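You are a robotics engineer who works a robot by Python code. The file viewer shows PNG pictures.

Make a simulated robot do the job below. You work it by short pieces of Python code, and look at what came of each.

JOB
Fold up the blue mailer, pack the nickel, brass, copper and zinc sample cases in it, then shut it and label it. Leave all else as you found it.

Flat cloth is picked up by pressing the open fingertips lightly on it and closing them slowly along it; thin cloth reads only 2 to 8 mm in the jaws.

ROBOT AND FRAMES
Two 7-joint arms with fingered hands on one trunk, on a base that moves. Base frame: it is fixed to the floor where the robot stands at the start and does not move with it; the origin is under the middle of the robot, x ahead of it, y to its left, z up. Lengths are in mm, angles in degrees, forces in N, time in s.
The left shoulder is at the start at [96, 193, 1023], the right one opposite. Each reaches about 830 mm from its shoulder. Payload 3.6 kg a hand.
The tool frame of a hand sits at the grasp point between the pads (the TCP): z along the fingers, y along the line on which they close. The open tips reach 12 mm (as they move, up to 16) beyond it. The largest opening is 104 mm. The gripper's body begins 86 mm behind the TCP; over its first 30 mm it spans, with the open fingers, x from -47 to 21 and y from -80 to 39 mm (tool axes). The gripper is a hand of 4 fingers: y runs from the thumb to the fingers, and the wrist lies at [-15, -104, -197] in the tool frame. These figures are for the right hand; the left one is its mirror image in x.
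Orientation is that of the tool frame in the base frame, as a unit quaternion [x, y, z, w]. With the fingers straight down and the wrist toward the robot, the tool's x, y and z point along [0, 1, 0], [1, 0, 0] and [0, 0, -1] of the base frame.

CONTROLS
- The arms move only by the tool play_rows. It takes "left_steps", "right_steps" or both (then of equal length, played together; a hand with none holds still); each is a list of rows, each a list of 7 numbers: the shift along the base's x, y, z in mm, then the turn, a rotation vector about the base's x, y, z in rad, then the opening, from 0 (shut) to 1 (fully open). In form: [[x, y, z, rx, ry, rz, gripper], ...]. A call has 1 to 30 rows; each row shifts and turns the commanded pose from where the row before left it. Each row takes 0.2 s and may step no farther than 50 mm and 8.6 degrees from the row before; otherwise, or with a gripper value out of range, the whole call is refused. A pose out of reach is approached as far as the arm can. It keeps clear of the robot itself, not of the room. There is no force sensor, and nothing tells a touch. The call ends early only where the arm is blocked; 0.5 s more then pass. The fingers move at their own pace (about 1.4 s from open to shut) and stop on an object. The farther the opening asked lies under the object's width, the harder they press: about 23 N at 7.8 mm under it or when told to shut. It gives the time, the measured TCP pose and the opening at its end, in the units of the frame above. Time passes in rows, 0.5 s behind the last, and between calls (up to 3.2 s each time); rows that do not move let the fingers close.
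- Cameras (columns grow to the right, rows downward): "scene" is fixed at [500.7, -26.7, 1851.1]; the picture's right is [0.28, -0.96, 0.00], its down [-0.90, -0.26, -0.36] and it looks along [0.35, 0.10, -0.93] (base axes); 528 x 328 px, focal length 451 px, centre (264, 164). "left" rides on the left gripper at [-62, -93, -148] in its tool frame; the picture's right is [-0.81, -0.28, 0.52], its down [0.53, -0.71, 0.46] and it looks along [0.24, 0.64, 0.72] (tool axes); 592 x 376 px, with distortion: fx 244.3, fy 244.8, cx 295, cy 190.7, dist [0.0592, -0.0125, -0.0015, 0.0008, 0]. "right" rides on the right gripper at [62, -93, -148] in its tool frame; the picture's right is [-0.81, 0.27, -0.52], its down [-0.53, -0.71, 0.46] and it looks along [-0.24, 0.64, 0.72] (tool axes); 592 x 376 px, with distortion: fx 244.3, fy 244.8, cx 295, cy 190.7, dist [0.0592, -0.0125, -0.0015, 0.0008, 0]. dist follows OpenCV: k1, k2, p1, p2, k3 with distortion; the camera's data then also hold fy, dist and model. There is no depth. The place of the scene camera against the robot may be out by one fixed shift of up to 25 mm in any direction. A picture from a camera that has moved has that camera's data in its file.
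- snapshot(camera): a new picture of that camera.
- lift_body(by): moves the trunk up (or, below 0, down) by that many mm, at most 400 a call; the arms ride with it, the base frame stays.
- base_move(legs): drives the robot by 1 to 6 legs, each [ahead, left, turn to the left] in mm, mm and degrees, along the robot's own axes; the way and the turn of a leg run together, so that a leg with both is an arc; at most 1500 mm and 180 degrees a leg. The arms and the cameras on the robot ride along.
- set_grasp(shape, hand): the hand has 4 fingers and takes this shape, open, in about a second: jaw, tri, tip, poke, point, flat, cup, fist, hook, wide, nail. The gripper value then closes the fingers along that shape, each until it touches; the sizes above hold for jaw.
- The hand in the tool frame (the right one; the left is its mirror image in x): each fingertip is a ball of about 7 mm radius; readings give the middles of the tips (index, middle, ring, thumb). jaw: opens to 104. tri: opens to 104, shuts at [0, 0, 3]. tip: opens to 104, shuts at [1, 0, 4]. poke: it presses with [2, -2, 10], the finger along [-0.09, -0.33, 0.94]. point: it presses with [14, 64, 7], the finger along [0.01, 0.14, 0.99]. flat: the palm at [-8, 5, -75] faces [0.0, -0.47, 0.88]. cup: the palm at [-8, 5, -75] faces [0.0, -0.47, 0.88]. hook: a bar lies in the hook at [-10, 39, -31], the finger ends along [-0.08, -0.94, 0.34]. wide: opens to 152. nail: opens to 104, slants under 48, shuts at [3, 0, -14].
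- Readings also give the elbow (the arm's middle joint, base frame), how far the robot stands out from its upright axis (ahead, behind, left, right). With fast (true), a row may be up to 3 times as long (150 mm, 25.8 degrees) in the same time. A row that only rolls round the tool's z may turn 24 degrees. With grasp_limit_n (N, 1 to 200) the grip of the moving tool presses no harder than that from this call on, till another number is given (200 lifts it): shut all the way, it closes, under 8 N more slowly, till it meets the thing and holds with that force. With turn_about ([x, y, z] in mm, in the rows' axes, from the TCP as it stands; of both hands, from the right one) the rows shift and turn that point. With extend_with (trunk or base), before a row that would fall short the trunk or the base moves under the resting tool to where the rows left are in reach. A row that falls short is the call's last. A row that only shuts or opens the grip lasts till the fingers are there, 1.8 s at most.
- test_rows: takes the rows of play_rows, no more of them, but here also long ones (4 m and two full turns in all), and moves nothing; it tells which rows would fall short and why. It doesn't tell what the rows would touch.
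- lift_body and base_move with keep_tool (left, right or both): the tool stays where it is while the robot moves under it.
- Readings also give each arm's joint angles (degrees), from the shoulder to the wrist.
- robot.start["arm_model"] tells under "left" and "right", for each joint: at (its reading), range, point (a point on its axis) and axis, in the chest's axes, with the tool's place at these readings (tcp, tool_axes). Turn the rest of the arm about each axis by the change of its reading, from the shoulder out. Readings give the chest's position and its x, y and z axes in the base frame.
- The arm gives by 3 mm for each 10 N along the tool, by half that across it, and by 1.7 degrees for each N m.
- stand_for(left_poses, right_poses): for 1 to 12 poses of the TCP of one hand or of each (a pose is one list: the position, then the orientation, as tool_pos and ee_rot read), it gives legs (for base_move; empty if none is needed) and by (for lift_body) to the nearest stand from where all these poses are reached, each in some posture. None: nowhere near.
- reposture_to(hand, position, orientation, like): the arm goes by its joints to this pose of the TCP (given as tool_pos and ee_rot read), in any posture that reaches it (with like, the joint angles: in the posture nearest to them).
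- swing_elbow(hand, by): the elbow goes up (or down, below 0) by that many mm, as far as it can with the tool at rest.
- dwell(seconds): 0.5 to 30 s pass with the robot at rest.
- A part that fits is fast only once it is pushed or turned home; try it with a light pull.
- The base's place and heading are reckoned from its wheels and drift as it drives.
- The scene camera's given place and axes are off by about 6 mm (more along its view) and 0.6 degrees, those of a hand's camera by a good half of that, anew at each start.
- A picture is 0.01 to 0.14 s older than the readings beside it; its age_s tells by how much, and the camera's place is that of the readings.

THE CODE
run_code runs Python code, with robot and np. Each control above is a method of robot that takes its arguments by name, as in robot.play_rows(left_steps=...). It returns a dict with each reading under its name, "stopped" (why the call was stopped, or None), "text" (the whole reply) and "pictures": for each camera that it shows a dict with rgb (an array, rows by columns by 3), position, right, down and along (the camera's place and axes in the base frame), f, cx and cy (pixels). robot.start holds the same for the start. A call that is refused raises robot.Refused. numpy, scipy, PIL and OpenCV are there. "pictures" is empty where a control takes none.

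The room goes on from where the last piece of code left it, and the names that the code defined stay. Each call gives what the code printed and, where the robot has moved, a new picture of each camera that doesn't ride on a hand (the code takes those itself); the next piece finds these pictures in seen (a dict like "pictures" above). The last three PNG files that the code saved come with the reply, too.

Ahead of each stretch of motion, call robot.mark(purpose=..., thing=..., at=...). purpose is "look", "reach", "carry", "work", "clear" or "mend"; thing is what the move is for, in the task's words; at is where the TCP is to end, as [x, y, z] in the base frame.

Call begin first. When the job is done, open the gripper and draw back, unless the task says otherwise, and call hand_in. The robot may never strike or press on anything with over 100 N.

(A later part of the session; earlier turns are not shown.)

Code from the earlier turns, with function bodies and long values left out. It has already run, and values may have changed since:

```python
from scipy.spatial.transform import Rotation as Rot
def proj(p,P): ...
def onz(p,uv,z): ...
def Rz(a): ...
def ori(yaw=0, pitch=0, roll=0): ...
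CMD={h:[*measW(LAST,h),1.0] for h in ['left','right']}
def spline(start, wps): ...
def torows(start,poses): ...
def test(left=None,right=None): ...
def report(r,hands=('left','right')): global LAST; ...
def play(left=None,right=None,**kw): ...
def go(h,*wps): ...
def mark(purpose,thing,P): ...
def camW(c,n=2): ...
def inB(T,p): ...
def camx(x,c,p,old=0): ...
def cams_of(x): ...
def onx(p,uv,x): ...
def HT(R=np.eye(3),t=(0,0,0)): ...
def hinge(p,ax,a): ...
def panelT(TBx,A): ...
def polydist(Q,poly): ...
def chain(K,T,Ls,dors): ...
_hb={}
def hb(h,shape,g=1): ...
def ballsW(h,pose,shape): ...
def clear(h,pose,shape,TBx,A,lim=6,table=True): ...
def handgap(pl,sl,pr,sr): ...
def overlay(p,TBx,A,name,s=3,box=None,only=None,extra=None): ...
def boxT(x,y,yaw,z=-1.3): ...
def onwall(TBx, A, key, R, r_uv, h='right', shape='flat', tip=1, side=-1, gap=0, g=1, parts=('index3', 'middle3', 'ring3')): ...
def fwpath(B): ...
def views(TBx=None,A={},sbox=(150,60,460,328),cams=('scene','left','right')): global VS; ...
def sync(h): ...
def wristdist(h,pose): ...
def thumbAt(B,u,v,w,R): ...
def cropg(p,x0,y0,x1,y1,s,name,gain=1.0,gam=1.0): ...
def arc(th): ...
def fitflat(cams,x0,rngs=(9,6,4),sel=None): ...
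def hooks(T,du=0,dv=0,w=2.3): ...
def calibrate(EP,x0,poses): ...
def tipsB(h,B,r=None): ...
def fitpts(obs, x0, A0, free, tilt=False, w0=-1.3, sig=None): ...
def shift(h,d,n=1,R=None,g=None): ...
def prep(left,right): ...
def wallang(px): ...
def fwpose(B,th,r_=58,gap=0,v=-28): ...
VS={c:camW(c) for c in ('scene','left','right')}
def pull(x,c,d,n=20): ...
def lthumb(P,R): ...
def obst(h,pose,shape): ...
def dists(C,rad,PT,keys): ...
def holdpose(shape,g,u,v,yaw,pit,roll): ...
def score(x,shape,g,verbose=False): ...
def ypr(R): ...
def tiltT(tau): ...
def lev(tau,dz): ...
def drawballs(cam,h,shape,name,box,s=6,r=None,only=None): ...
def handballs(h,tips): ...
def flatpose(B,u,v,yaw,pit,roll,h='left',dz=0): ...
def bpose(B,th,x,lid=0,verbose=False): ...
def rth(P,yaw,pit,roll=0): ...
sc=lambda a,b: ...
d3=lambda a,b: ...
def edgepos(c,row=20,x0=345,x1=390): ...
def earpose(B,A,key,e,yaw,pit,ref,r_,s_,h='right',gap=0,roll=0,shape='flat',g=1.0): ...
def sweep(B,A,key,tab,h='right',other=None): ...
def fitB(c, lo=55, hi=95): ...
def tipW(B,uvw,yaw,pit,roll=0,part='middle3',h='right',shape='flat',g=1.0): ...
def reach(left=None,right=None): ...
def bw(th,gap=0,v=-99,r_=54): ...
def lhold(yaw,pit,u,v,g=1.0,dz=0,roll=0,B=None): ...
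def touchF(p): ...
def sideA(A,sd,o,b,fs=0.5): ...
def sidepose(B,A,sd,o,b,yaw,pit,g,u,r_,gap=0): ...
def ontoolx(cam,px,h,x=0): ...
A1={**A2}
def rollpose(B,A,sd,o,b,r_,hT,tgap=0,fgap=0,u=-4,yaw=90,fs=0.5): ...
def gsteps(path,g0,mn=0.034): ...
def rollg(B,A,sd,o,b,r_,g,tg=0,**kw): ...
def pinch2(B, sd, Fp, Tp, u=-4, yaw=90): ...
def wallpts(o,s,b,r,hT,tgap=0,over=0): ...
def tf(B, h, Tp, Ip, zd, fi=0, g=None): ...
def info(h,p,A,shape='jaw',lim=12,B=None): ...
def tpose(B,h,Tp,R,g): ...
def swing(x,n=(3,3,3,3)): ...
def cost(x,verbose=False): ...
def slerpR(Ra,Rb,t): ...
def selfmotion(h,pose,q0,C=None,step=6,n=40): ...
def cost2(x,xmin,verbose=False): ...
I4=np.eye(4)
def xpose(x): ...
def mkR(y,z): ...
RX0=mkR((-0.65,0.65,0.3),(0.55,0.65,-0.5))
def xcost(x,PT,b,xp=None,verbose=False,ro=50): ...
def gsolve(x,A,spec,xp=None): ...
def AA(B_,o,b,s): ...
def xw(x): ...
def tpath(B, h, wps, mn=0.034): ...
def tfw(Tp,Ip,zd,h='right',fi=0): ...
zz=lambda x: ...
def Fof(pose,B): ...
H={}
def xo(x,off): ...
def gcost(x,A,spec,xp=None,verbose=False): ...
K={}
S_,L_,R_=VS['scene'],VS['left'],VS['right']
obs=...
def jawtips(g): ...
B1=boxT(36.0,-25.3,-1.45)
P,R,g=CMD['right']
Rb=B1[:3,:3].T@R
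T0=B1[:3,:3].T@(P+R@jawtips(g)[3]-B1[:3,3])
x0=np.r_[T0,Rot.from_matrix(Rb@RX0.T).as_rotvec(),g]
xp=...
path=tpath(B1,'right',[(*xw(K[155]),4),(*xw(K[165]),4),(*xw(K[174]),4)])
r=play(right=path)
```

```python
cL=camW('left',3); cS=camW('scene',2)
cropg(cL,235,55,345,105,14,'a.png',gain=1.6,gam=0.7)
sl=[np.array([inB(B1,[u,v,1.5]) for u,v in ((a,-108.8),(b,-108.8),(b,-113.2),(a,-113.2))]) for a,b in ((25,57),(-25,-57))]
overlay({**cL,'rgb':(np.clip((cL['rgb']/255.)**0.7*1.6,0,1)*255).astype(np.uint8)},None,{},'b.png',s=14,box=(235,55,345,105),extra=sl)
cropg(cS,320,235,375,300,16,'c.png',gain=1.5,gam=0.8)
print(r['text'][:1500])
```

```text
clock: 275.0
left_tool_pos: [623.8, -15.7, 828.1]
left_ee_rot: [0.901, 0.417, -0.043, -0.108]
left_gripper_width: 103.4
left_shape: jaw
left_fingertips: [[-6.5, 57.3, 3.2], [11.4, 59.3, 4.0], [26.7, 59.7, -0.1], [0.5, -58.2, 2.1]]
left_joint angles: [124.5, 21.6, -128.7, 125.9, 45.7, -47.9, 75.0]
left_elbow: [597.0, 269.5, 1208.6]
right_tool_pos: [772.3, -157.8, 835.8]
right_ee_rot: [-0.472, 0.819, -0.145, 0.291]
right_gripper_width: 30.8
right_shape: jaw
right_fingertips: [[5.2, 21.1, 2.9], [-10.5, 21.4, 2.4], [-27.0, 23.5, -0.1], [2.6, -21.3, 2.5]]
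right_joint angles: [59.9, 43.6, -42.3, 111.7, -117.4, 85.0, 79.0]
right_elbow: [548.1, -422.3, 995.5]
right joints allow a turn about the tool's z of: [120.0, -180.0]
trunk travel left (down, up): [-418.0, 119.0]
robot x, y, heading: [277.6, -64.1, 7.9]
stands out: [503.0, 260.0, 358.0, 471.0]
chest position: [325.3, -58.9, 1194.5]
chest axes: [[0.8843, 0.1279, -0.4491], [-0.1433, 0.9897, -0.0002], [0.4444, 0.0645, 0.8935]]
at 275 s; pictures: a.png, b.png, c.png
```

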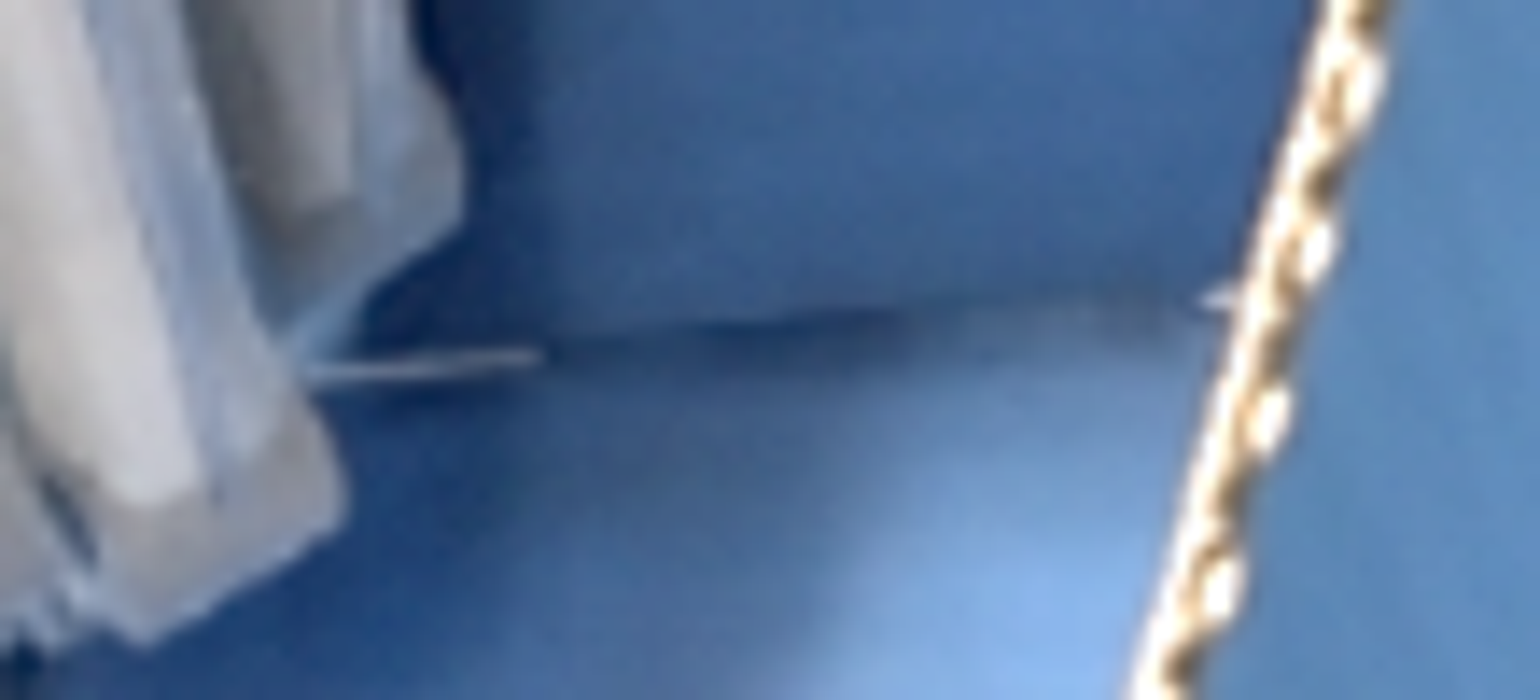

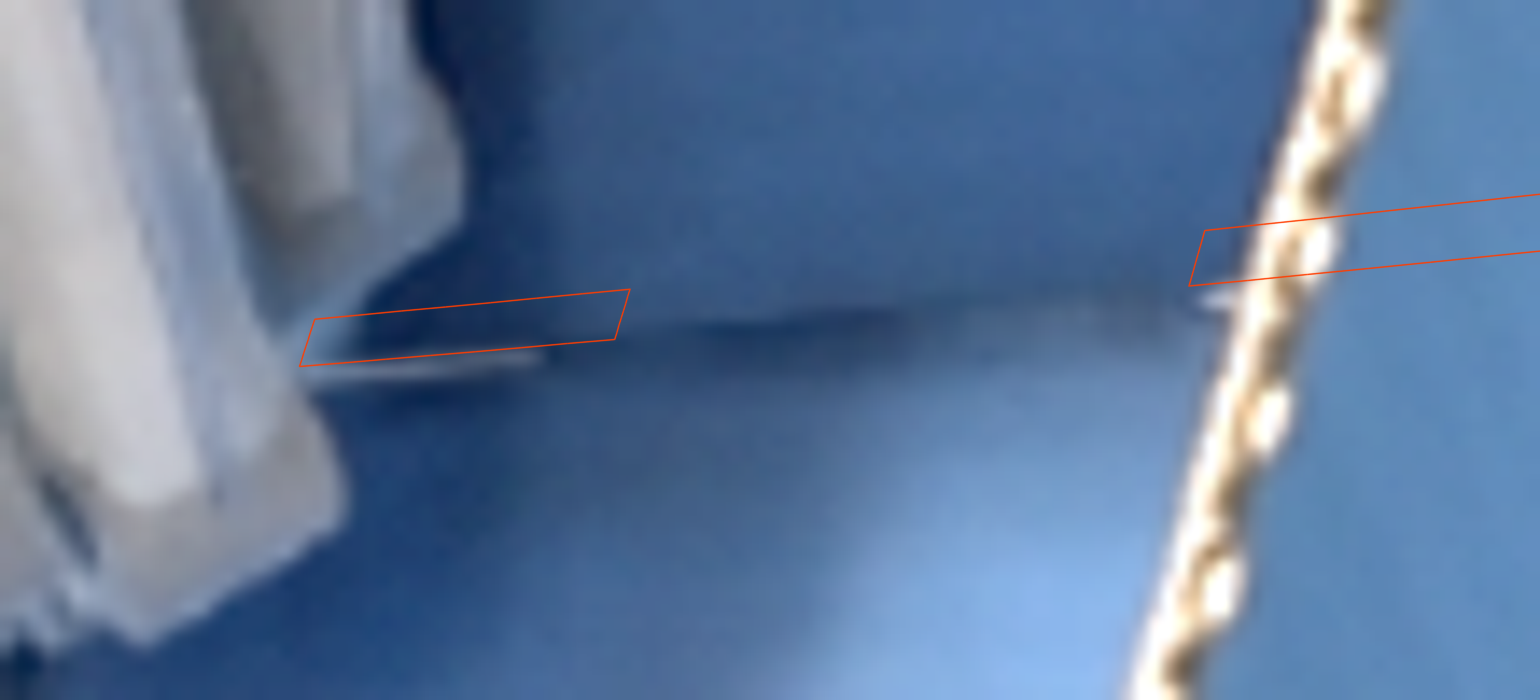

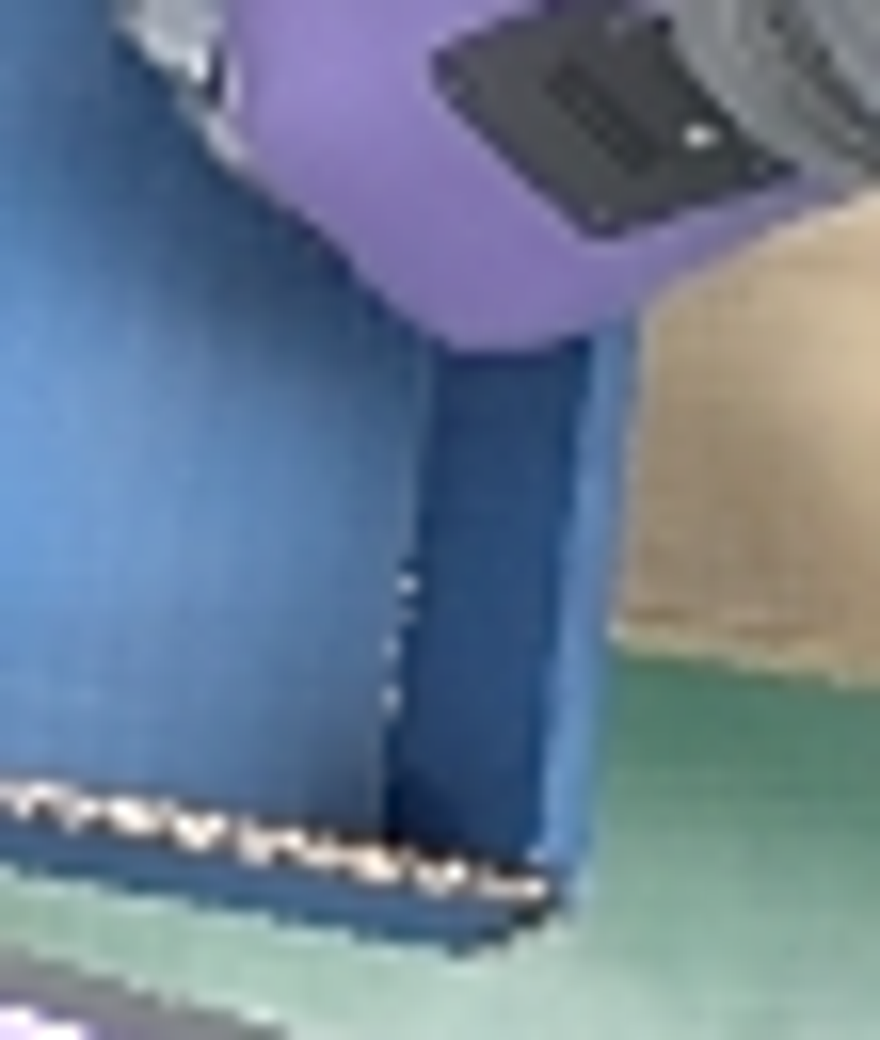

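```python
T,R,g=xw(K[174]); g=CMD['right'][2]
w1=(T+[-1.5,-2.5,-1],Rz(7)@R,g); w2=(T+[-1.5,-3.0,-5],Rz(8)@R,g)
for w in (w1,w2):
    p=tpose(B1,'right',*w); t=(jawtips(p[2])@p[1].T+p[0]-B1[:3,3])@B1[:3,:3]; print(t.round(1).tolist(),clear('right',p,'jaw',B1,AA(87,89,180,88),lim=5))
path=tpath(B1,'right',[(*w1,3),(*w2,3)])
mark('work','tabs of the right inner wall',path[-1][0])
r=play(right=path); print('tips',tipsB('right',B1).round(1))
cL=camW('left',2); cS=camW('scene',1); cR=camW('right',1); print('B',fitB(cS,55,99))
cropg(cL,235,55,345,105,14,'a.png',gain=1.6,gam=0.7); cropg(cS,300,200,400,300,10,'b.png',gain=1.5,gam=0.8); cropg(cR,220,0,480,320,4,'c.png',gain=1.4,gam=0.8)
```

```text
[[51.4, -106.5, 17.2], [57.6, -91.8, 22.6], [60.6, -77.4, 30.8], [83.4, -123.3, 42.8]] {'B': (-0.9, 'th3', 'out'), 'eFR': (2.7, 'index1', 'in'), 'eBR': (-2.5, 'index1', 'in'), 'oR': (-6.6, 'index1', 'in'), 'sR': (-10.6, 'index1', 'out'), 'iR': (-10.7, 'index1', 'out'), 'dR': (0.6, 'th1', 'in')}
[[51.1, -107.6, 13.2], [57.1, -92.7, 18.6], [59.8, -78.3, 26.8], [83.4, -123.8, 38.8]] {'base': (4.7, 'index3', 'in'), 'B': (-0.4, 'th3', 'out'), 'eFR': (0.5, 'index1', 'in'), 'eBR': (-3.9, 'index1', 'in'), 'oR': (-9.1, 'index1', 'in'), 'sR': (-10.2, 'index1', 'in'), 'iR': (-10.7, 'index1', 'in'), 'dR': (2.2, 'th1', 'in')}
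t 276.7 stopped: None chest [323.8, -60.4, 1194.4]
right W [  98.89 -138.3    29.72] err [-0.51  1.99  1.36] [-0.34  0.39 -2.36] w 32.4 q [60.6, 44.4, -43.0, 110.9, -115.0, 85.7, 73.2] 
   tips [[6.0, 20.8, 3.9], [-11.4, 22.1, 2.8], [-26.9, 18.5, -0.3], [4.7, -24.9, 3.2]]
tips [[  51.5 -105.8   15.2]
 [  56.9  -90.2   21.1]
 [  63.6  -78.8   30.5]
 [  82.8 -128.2   39.8]]
B 86.5
at 277 s; pictures: scene, a.png, b.png, c.png
```

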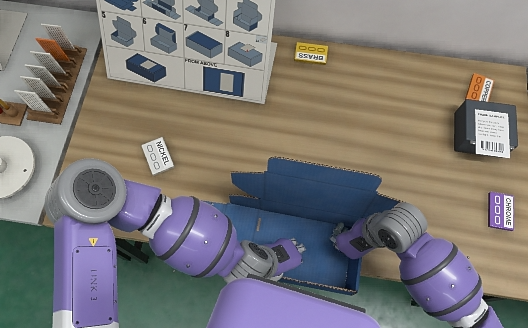

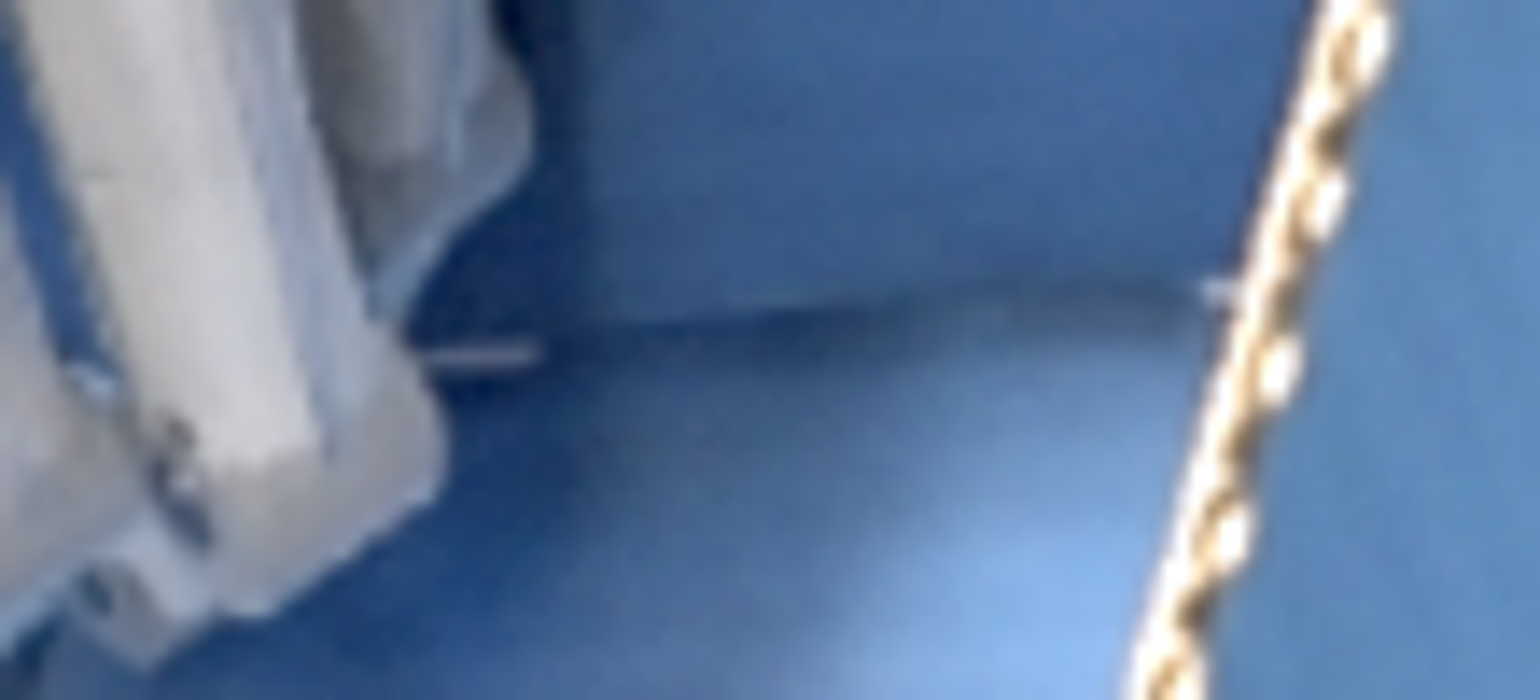

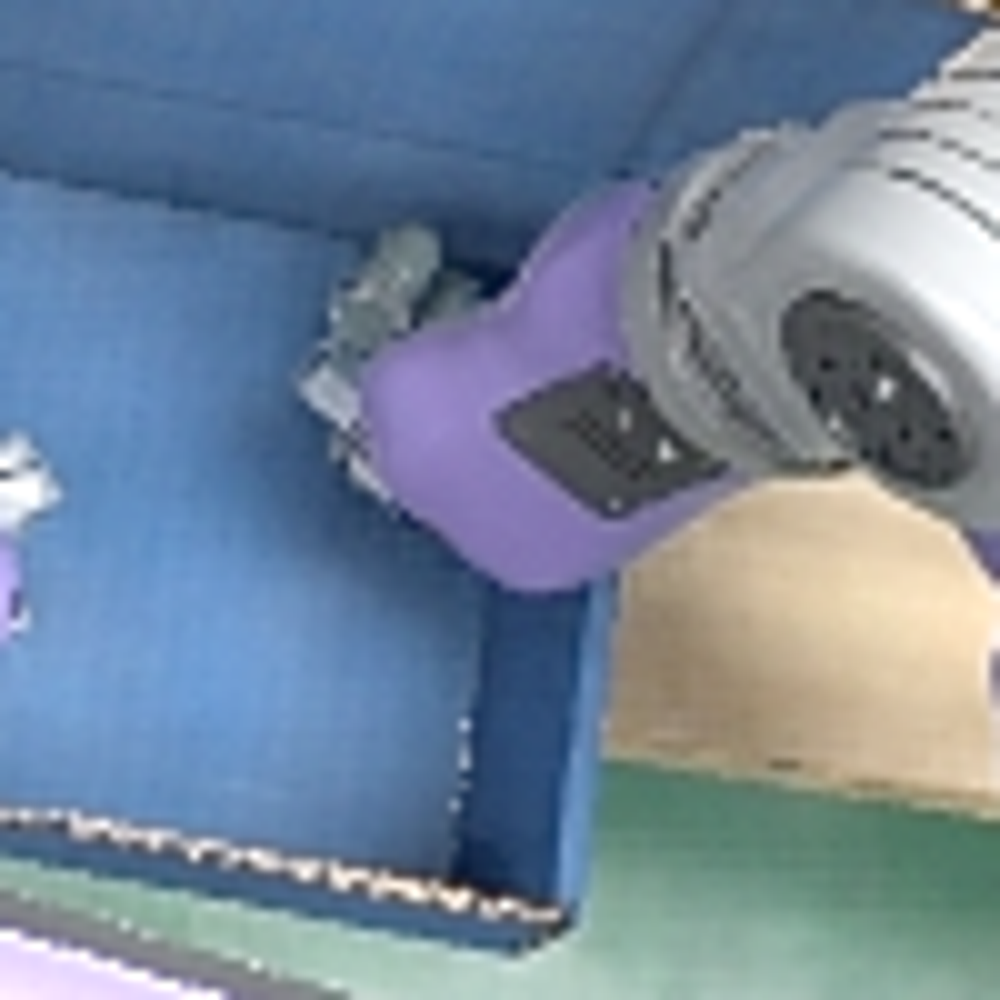

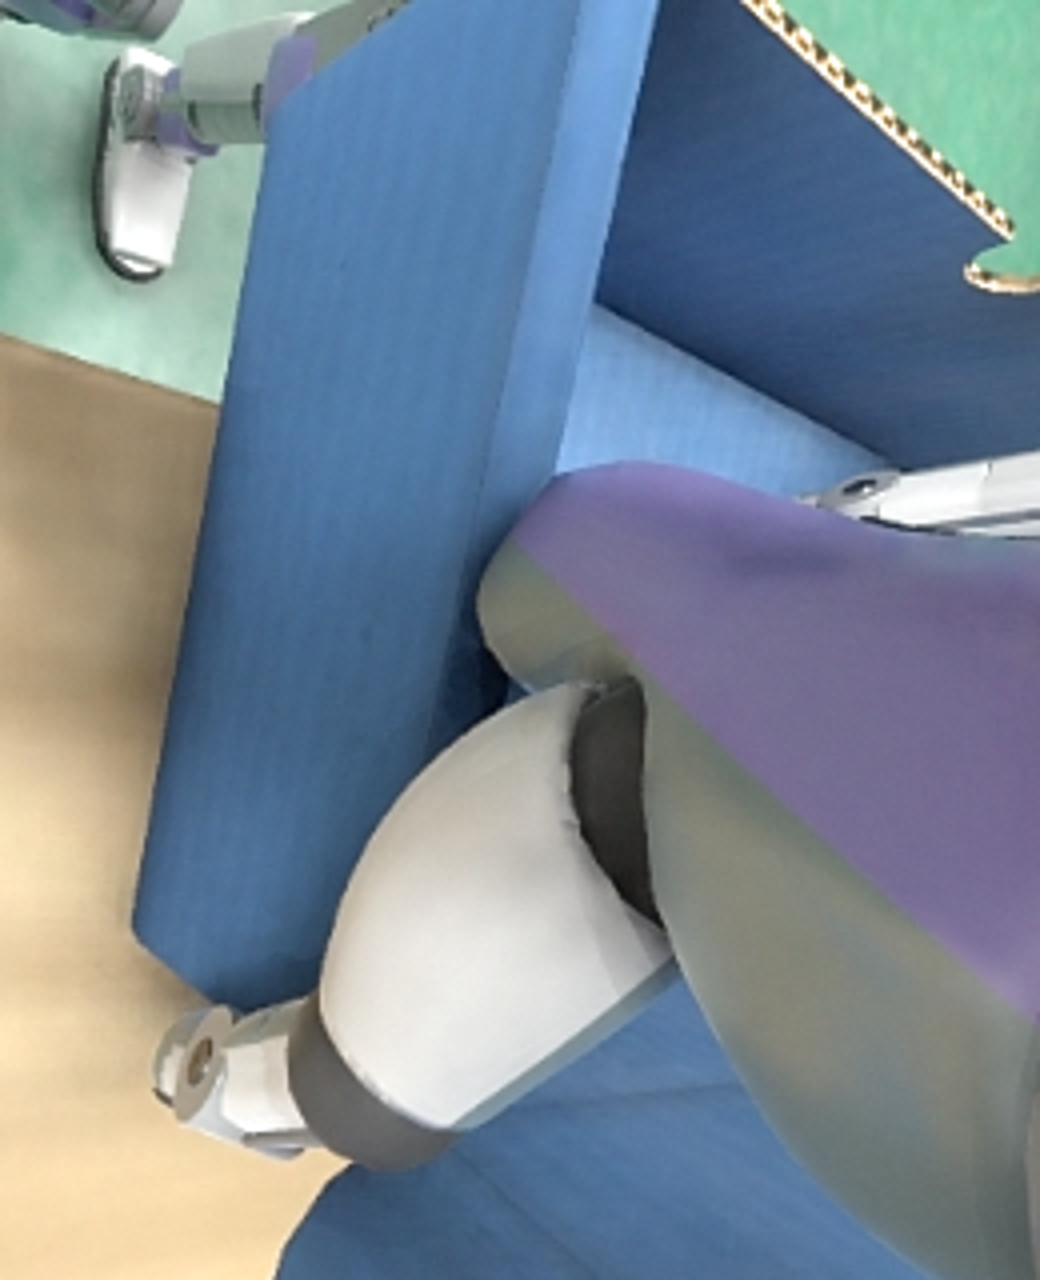

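```python
views(B1,AA(87,89,178,80))
```

```text
at 277 s; pictures: a.png, b.png, c.png
```

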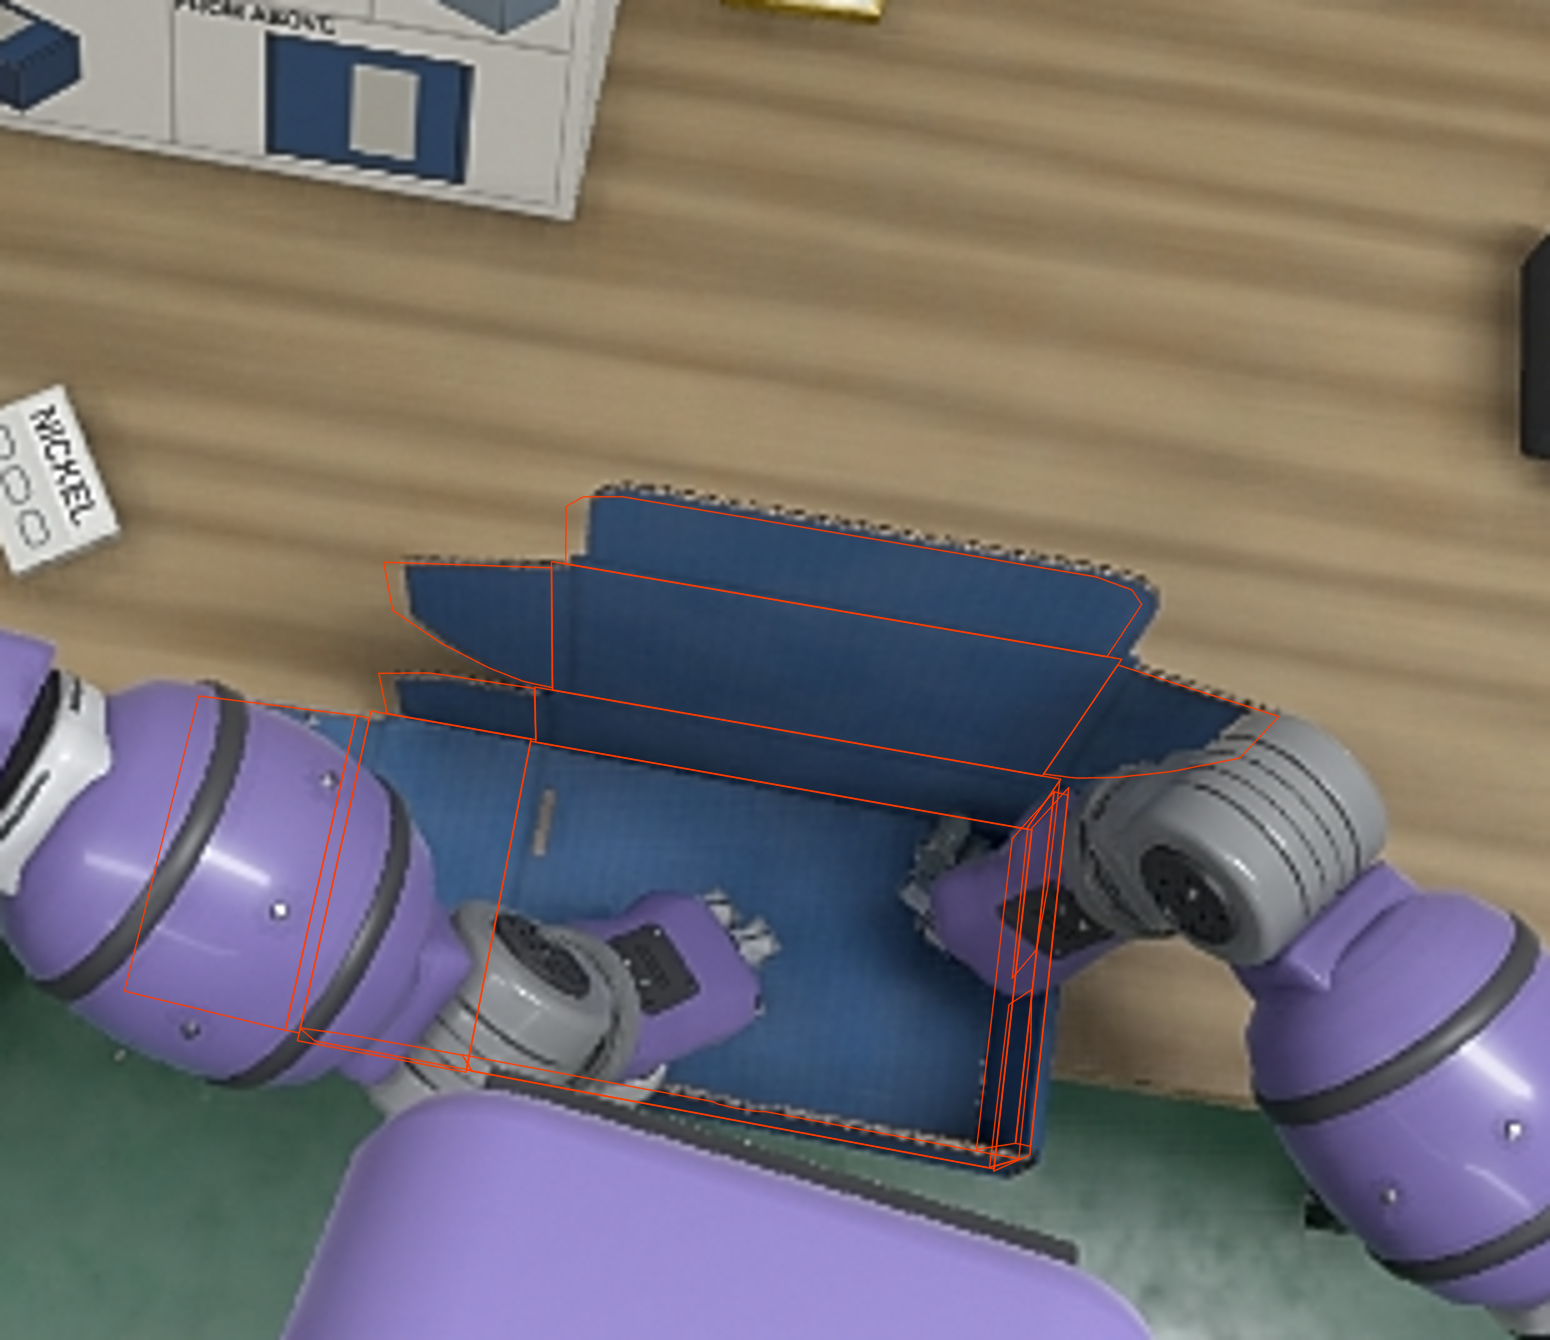

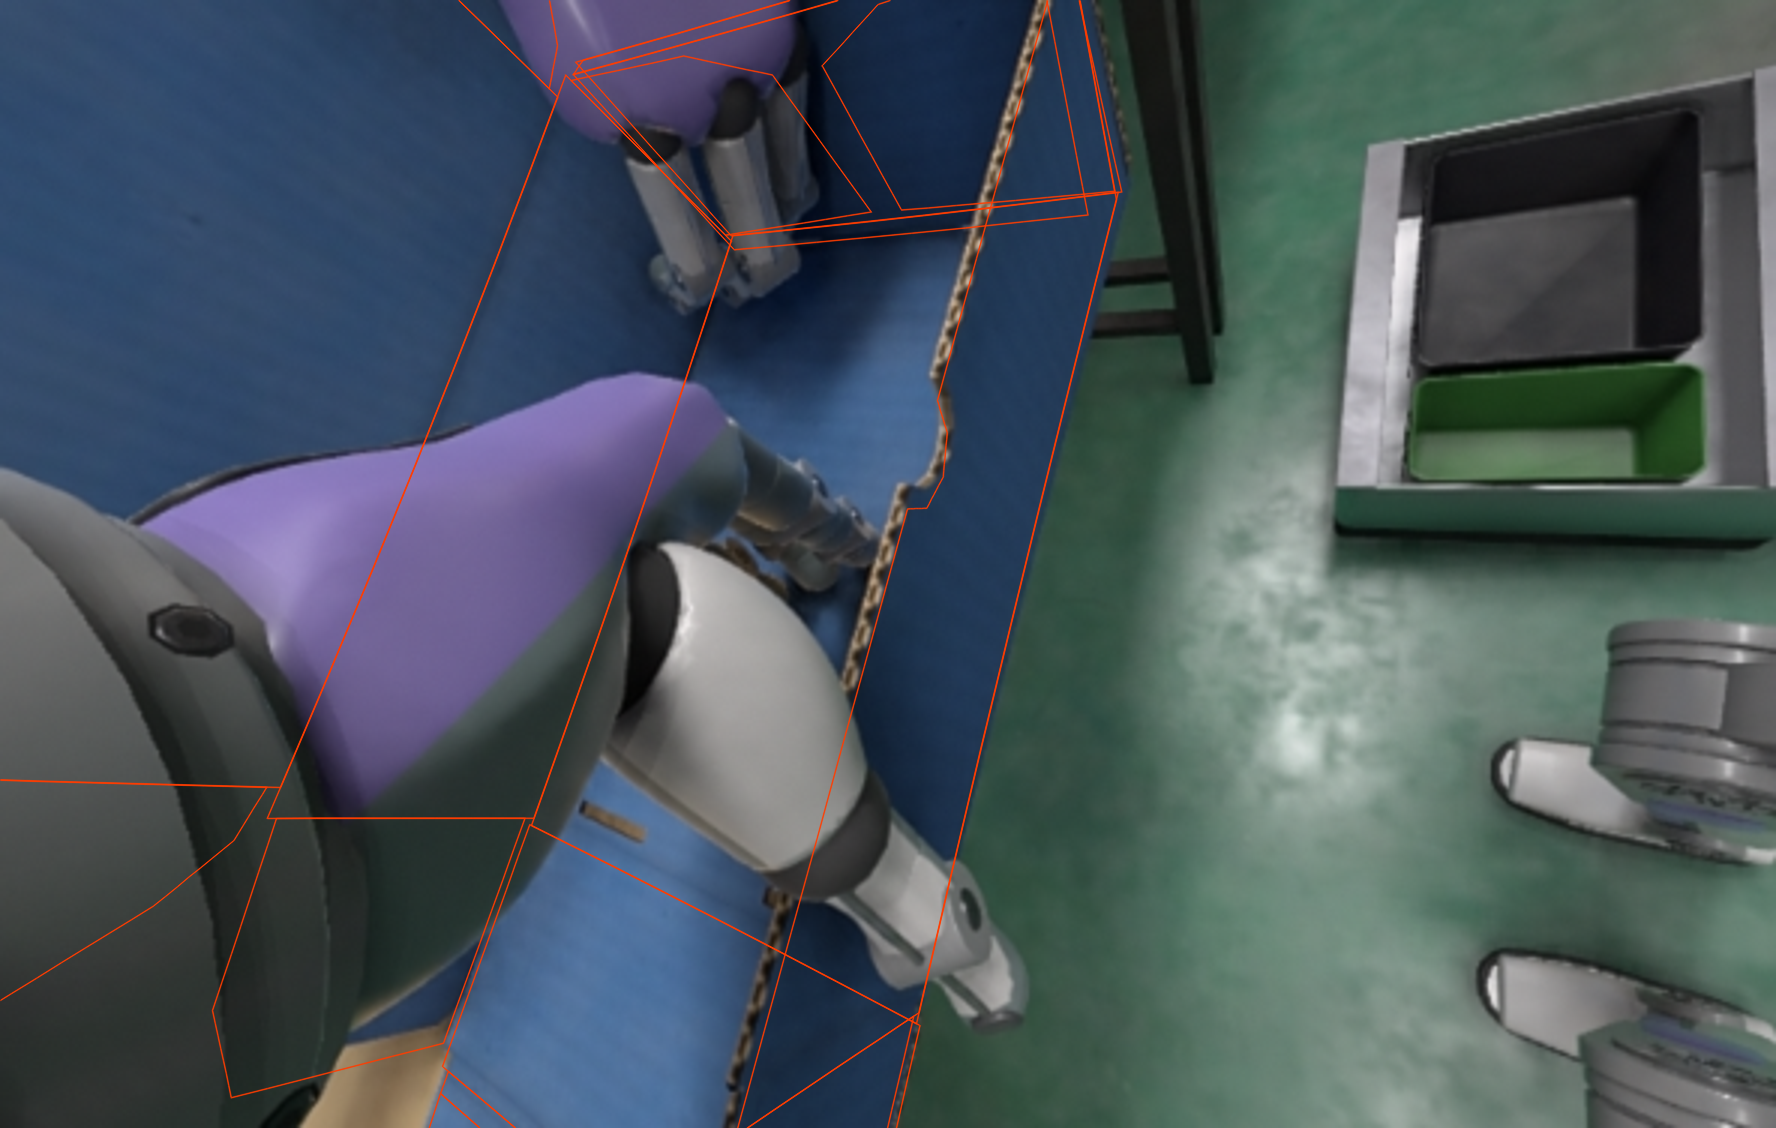

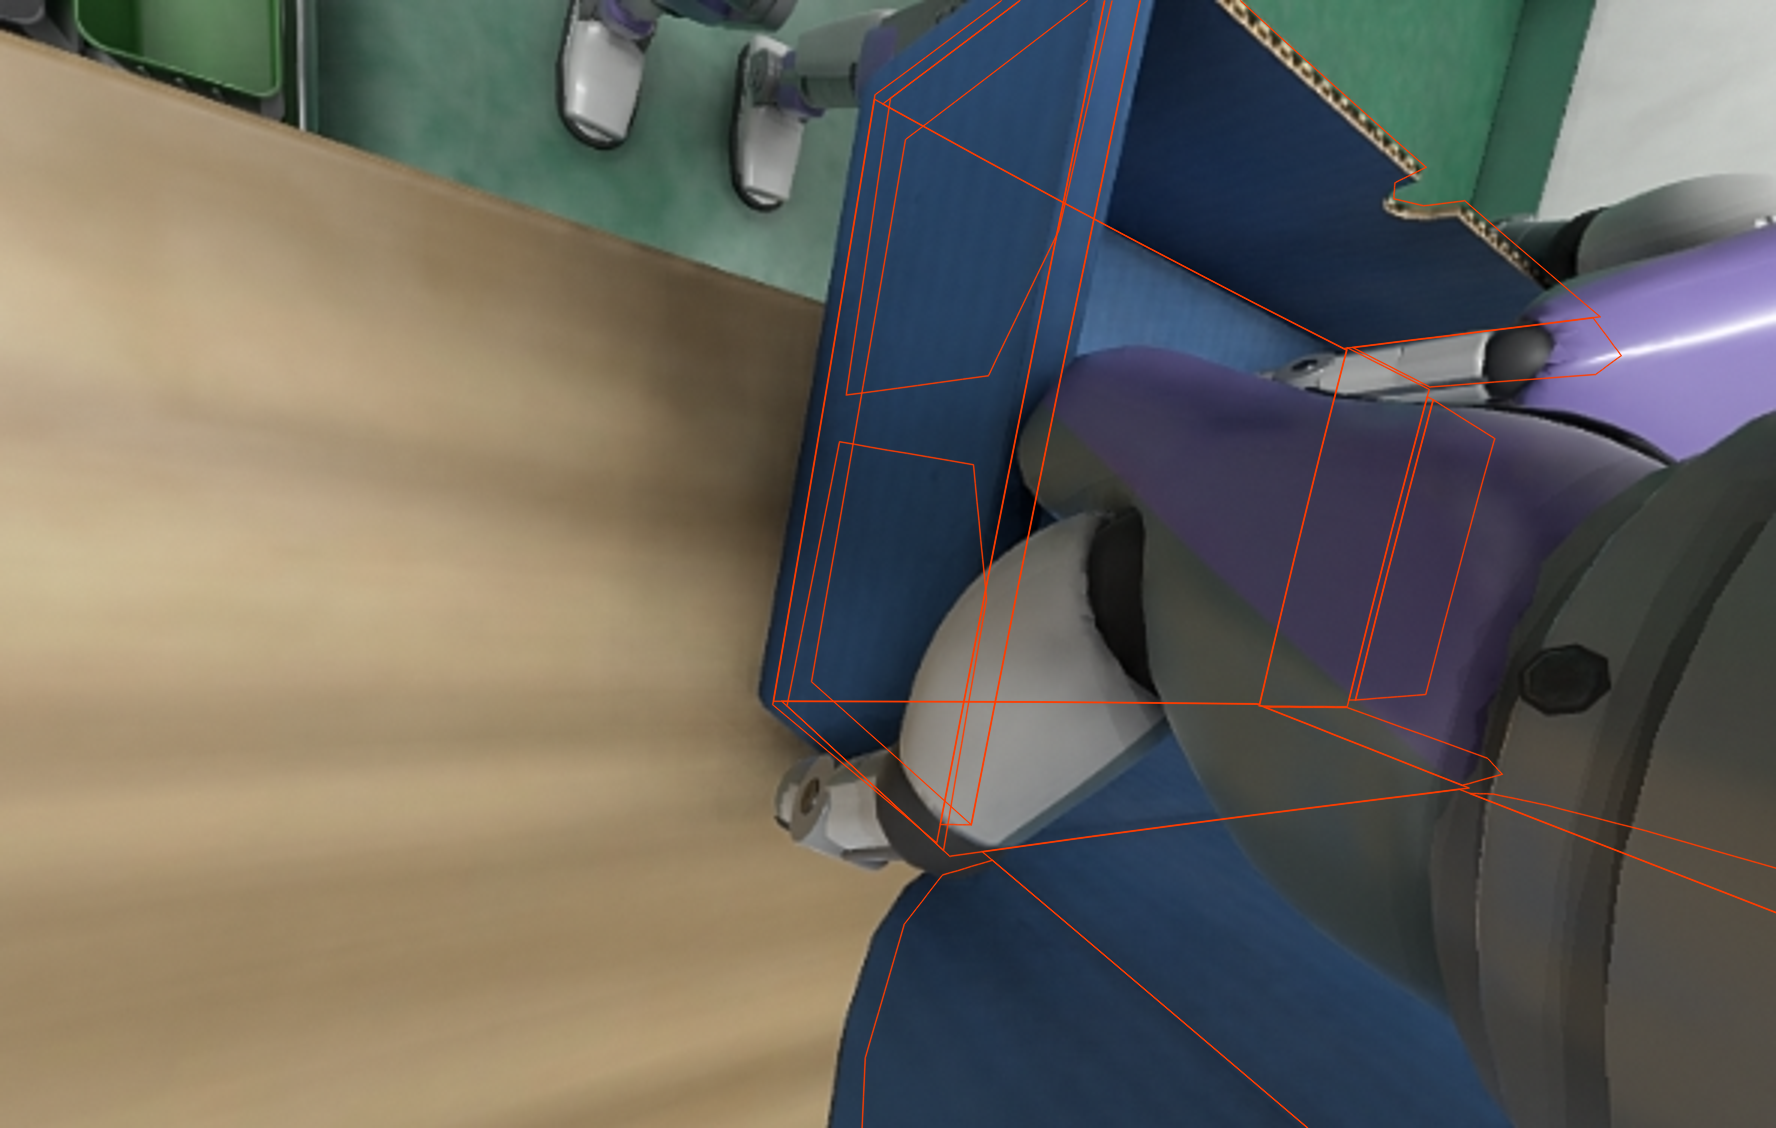

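```python
S_,L_,R_=VS['scene'],VS['left'],VS['right']
obs=[(S_,'base',(57,111,1.5),sc(549,790)),(S_,'base',(25,111,1.5),sc(538,855)),(S_,'lid',(305.5,108.5,0),sc(572,556)),(S_,'lid',(305.5,-108.5,0),sc(1134,655)),(S_,'lid',(274.5,176,0),sc(404,560)),(S_,'B',(136.5,188.3,0),sc(396,677)),(S_,'base',(-78.5,-119,0),sc(1003,1175)),
 (R_,'oR',(-78.5,-119,-1.5),d3(862,92)),(R_,'oR',(78.5,-119,-1.5),d3(759,699)),(R_,'F',(-154.7,-11,0),d3(1418,176)),(R_,'F',(-154.7,11,0),d3(1462,212)),(L_,'F',(-154.7,-11,0),d3(935,376)),(L_,'F',(-154.7,11,0),d3(903,486)),(L_,'base',(57,111,1.5),d3(582,805)),(L_,'base',(25,111,1.5),d3(645,836))]
x,A=fitpts(obs,np.array([35.5,-30.5,-1.8]),{**A1,'oR':87,'sR':75,'iR':98,'lid':0.7},['F','B'])
B1=boxT(*x); A1.update(F=A['F'],B=A['B']); Bi=np.linalg.inv(B1)
for px in [(235+480/14,55+354/14),(235+1220/14,55+291/14),(235+800/14,55+315/14)]: print(inB(Bi,onz(cL,px,0.2)[0]).round(1))
print(tipsB('right',B1).round(1))
# strip edges in the right camera
for o,s in ((88,60),(88,90),(85,60),(85,90)):
    PT=panelT(B1,{'oR':o,'sR':s,'iR':174-s}); print(o,s,(proj(R_,[inB(PT['sR'],[-50,-196.5,-1.5]),inB(PT['sR'],[-50,-203,-1.5]),inB(PT['iR'],[-50,-203,-1.5])])*3).round(0).tolist())
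cropg(R_,270,0,430,130,9,'a.png',gain=1.5,gam=0.8)
```

```text
pose [35.05, -29.7, -1.64] {'F': 90.1, 'B': 86.1} res [-0.1, -0.5, -0.5, -0.3, -1.5, 0.0, 0.1, 0.1, -1.5, -0.5, -1.4, -0.7, -0.1, 0.1, -2.0, -4.6, -2.3, 0.3, -0.9, -1.7, -2.4, -2.4, -1.3, 1.2, -0.6, 0.1, -0.9, 0.5, -0.1, 0.3]
[  37.  -107.4    1.5]
[ -28.9 -106.8    1.5]
[   6.8 -108.2    1.5]
[[  52.7 -101.2   15.2]
 [  58.   -85.6   21.1]
 [  64.7  -74.2   30.5]
 [  84.1 -123.5   39.8]]
88 60 [[1063.0, 75.0], [1103.0, 83.0], [1108.0, 92.0]]
88 90 [[1067.0, 76.0], [1096.0, 95.0], [1096.0, 102.0]]
85 60 [[1043.0, 63.0], [1085.0, 70.0], [1090.0, 79.0]]
85 90 [[1048.0, 64.0], [1079.0, 83.0], [1080.0, 90.0]]
at 277 s; pictures: a.png
```

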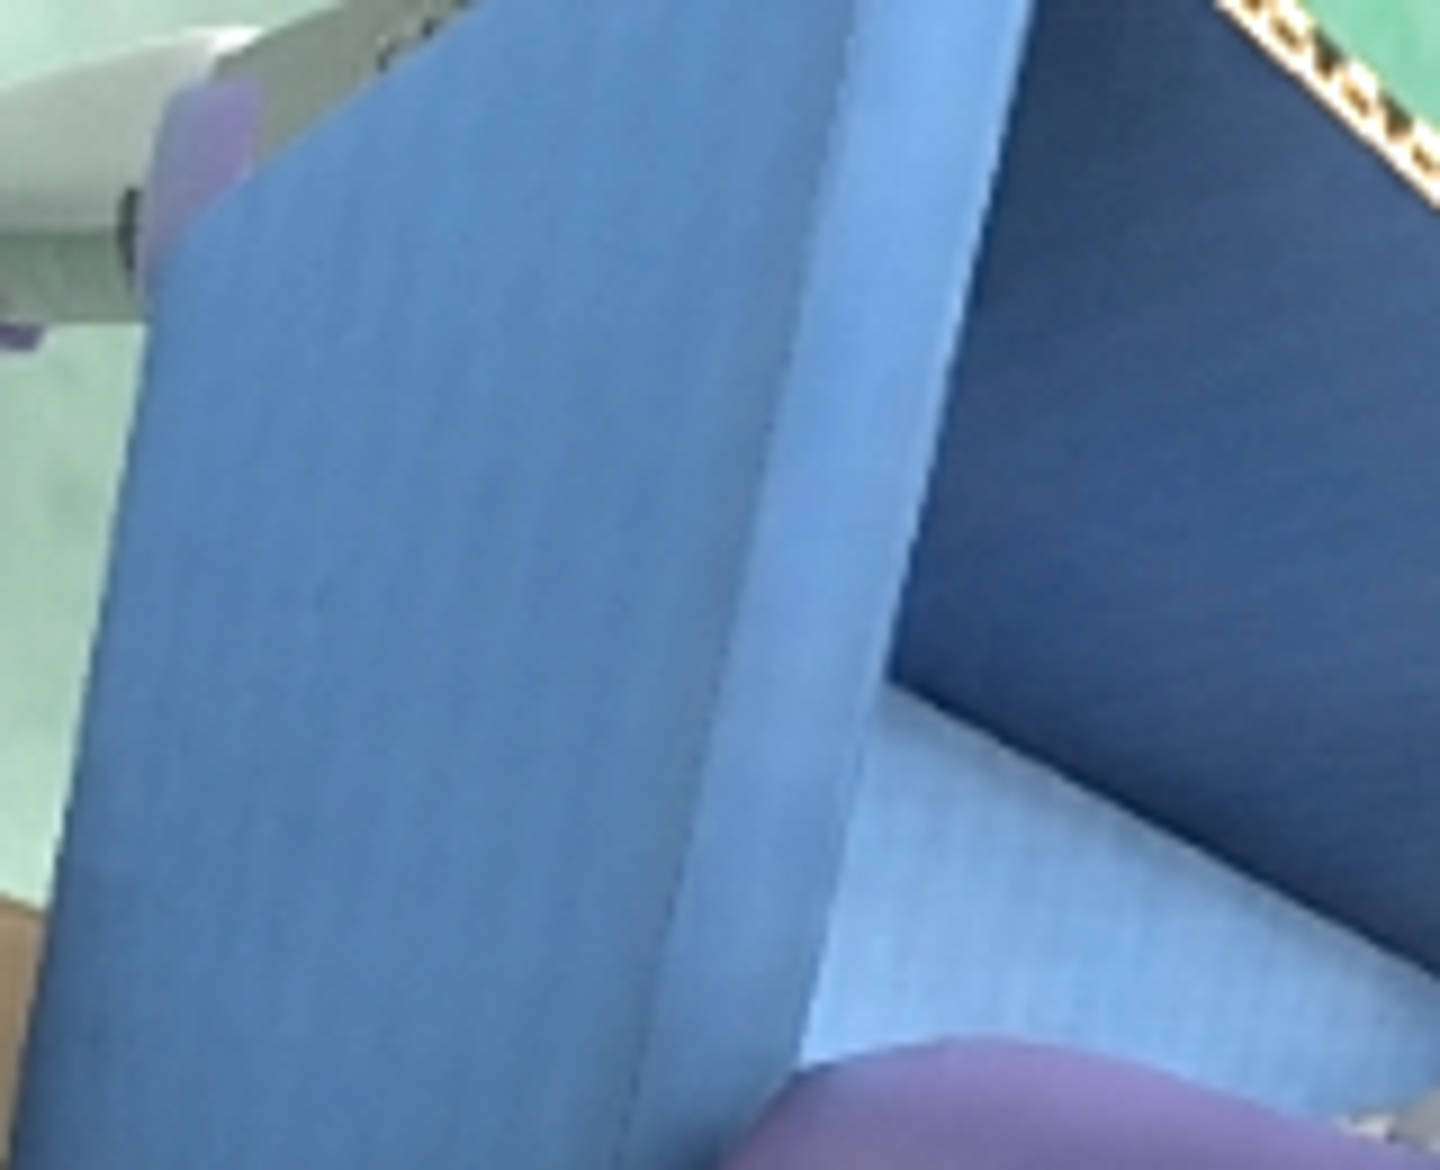

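```python
P,R,g=CMD['right']; Rb=B1[:3,:3].T@R; T0=B1[:3,:3].T@(P+R@jawtips(g)[3]-B1[:3,3]); x0=np.r_[T0,Rot.from_matrix(Rb@RX0.T).as_rotvec(),g]
def xof(T,R,g): return np.r_[T,Rot.from_matrix(R@RX0.T).as_rotvec(),g]
Ap=lambda b:AA(85,89.5,b,62)
E={}
E[1]=gsolve(xof((76,-127,38),ori(136,-20,-18),0.26),Ap(171),dict(T=(76,-127.5,38),Tw=[.3,.02,.05],dO=0,wO=2,r=58,u=47,yaw=135,m=3),x0)
E[2]=gsolve(xof((56,-128,30),ori(114,-8,-8),0.18),Ap(171),dict(T=(54,-127.5,31),Tw=[.3,.02,.05],dO=0,wO=2,r=57,u=35,yaw=112,m=4),None)
E[3]=gsolve(xof((30,-128,24),ori(92,0,0),0.14),Ap(172),dict(T=(30,-127.5,24),Tw=[.3,.02,.2],dO=0,wO=2,r=56,u=24,yaw=91,m=4),None)
path=tpath(B1,'right',[(*xw(E[1]),4),(*xw(E[2]),4),(*xw(E[3]),4)])
for k,p in enumerate(path):
    t=(jawtips(p[2])@p[1].T+p[0]-B1[:3,3])@B1[:3,:3]; print(k,t[3].round(0),t[0].round(0),round(p[2],2),{k:v for k,v in clear('right',p,'jaw',B1,Ap(171),lim=3).items() if k[0]!='e'})
print(reach(right=path))
```

```text
c 9.7 T [  76.2 -127.6   42. ] I [ 42.4 -95.5  21.4] r 61 g 0.36 [138.6 -21.8 -22. ] wr [  31. -177.  247.] {'B': (4.8, 'th3'), 'oR': (-0.1, 'th3'), 'sR': (2.9, 'index1'), 'iR': (-0.1, 'index3')}
c 0.0 T [  54.  -127.6   30.9] I [ 36.2 -96.2  25.9] r 57 g 0.21 [112.1  -3.4 -19.7] wr [  31. -217.  229.] {'oR': (-0.0, 'th3'), 'iR': (0.0, 'index3')}
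c 0.0 T [  30.  -127.5   24. ] I [ 23.5 -97.3  26.4] r 56 g 0.16 [90.9  6.8 -1.1] wr [  43. -239.  212.] {'oR': (-0.0, 'th3'), 'iR': (0.0, 'index3')}
0 [  84. -121.   40.] [  52. -103.   15.] 0.29 {'B': (-3.3, 'th3', 'out'), 'oR': (-4.8, 'index1', 'in'), 'sR': (-9.3, 'index1', 'in'), 'iR': (-10.8, 'index1', 'out')}
1 [  82. -124.   41.] [  50. -103.   18.] 0.29 {'B': (-0.6, 'th3', 'out'), 'oR': (-3.5, 'th3', 'out'), 'sR': (-7.4, 'index1', 'out'), 'iR': (-8.7, 'index1', 'out')}
2 [  79. -126.   42.] [ 45. -99.  19.] 0.34 {'B': (1.9, 'th3', 'in'), 'oR': (-2.4, 'th3', 'out'), 'sR': (-2.4, 'index1', 'out'), 'iR': (-4.1, 'index3', 'out')}
3 [  76. -128.   42.] [ 43. -97.  22.] 0.34 {'oR': (-1.3, 'th3', 'out'), 'sR': (2.4, 'index1', 'in'), 'iR': (-1.2, 'index3', 'out')}
4 [  72. -128.   41.] [ 41. -93.  24.] 0.34 {'oR': (-1.3, 'th3', 'out'), 'iR': (2.5, 'index3', 'out')}
5 [  66. -128.   38.] [ 41. -94.  25.] 0.29 {'oR': (-1.0, 'th3', 'out'), 'iR': (1.9, 'index3', 'out')}
6 [  60. -128.   34.] [ 38. -95.  26.] 0.25 {'oR': (-1.2, 'th3', 'out'), 'iR': (1.2, 'index3', 'out')}
7 [  54. -128.   31.] [ 36. -96.  26.] 0.21 {'oR': (-1.2, 'th3', 'out'), 'iR': (0.0, 'index3', 'out')}
8 [  47. -128.   29.] [ 32. -94.  26.] 0.21 {'oR': (-1.2, 'th3', 'out'), 'iR': (1.7, 'index3', 'out')}
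9 [  40. -128.   27.] [ 28. -93.  27.] 0.21 {'oR': (-1.2, 'th3', 'out')}
10 [  34. -128.   25.] [ 26. -96.  27.] 0.17 {'oR': (-1.2, 'th3', 'out'), 'iR': (0.0, 'index3', 'out')}
11 [  30. -128.   24.] [ 23. -96.  27.] 0.17 {'oR': (-1.2, 'th3', 'out'), 'iR': (0.4, 'index3', 'out')}
every row is in reach
at 277 s; pictures: scene
```

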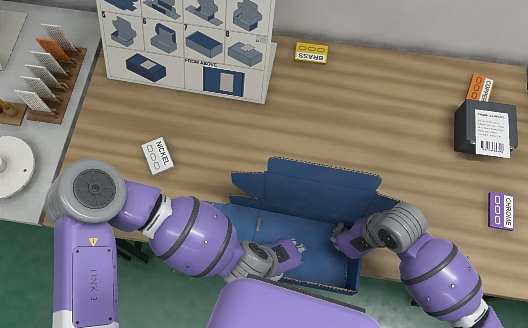

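```python
Rp=B1[:3,:3]@ori(90,2,0)
fin=spline(list(path[-1]),[(inB(B1,[30,-114.3,27]),Rp,0.08,2),(inB(B1,[30,-114.8,27]),Rp,0.0,2),(inB(B1,[30,-114.8,27]),Rp,0.0,2),(inB(B1,[30,-114.8,20]),Rp,0.0,3)])
full=path+fin; print([round(p[2],2) for p in fin]); t=reach(right=full); print(t)
if t.startswith('every'):
    mark('work','tabs of the right inner wall',full[-1][0])
    r=play(right=full); print('tips',tipsB('right',B1).round(1))
    cL=camW('left',2); cS=camW('scene',1); cR=camW('right',1); print('B',fitB(cS,55,99))
    cropg(cL,215,15,355,115,10,'a.png',gain=1.6,gam=0.7); cropg(cS,300,200,400,300,10,'b.png',gain=1.5,gam=0.8); cropg(cR,130,120,450,376,4,'c.png',gain=1.4,gam=0.8)
```

```text
[0.13, 0.08, 0.04, 0.0, 0.0, 0.0, 0.0, 0.0, 0.0]
every row is in reach
t 281.9 stopped: None chest [323.7, -59.6, 1192.0]
right W [  61.08 -145.3    24.22] err [-0.67  0.01  5.52] [ 0.59 -0.62 -0.02] w 9.7 q [50.1, 44.7, -27.5, 102.2, -96.0, 79.7, 120.5] 
   tips [[5.3, 9.4, 3.1], [-11.4, 10.3, 1.3], [-27.3, 9.8, -0.9], [-0.2, -7.9, 0.4]]
tips [[  24.1 -105.3   22.8]
 [  40.7 -104.5   24.8]
 [  56.6 -105.1   27.2]
 [  29.5 -122.7   24.8]]
B 86.25
at 282 s; pictures: scene, a.png, b.png, c.png
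```

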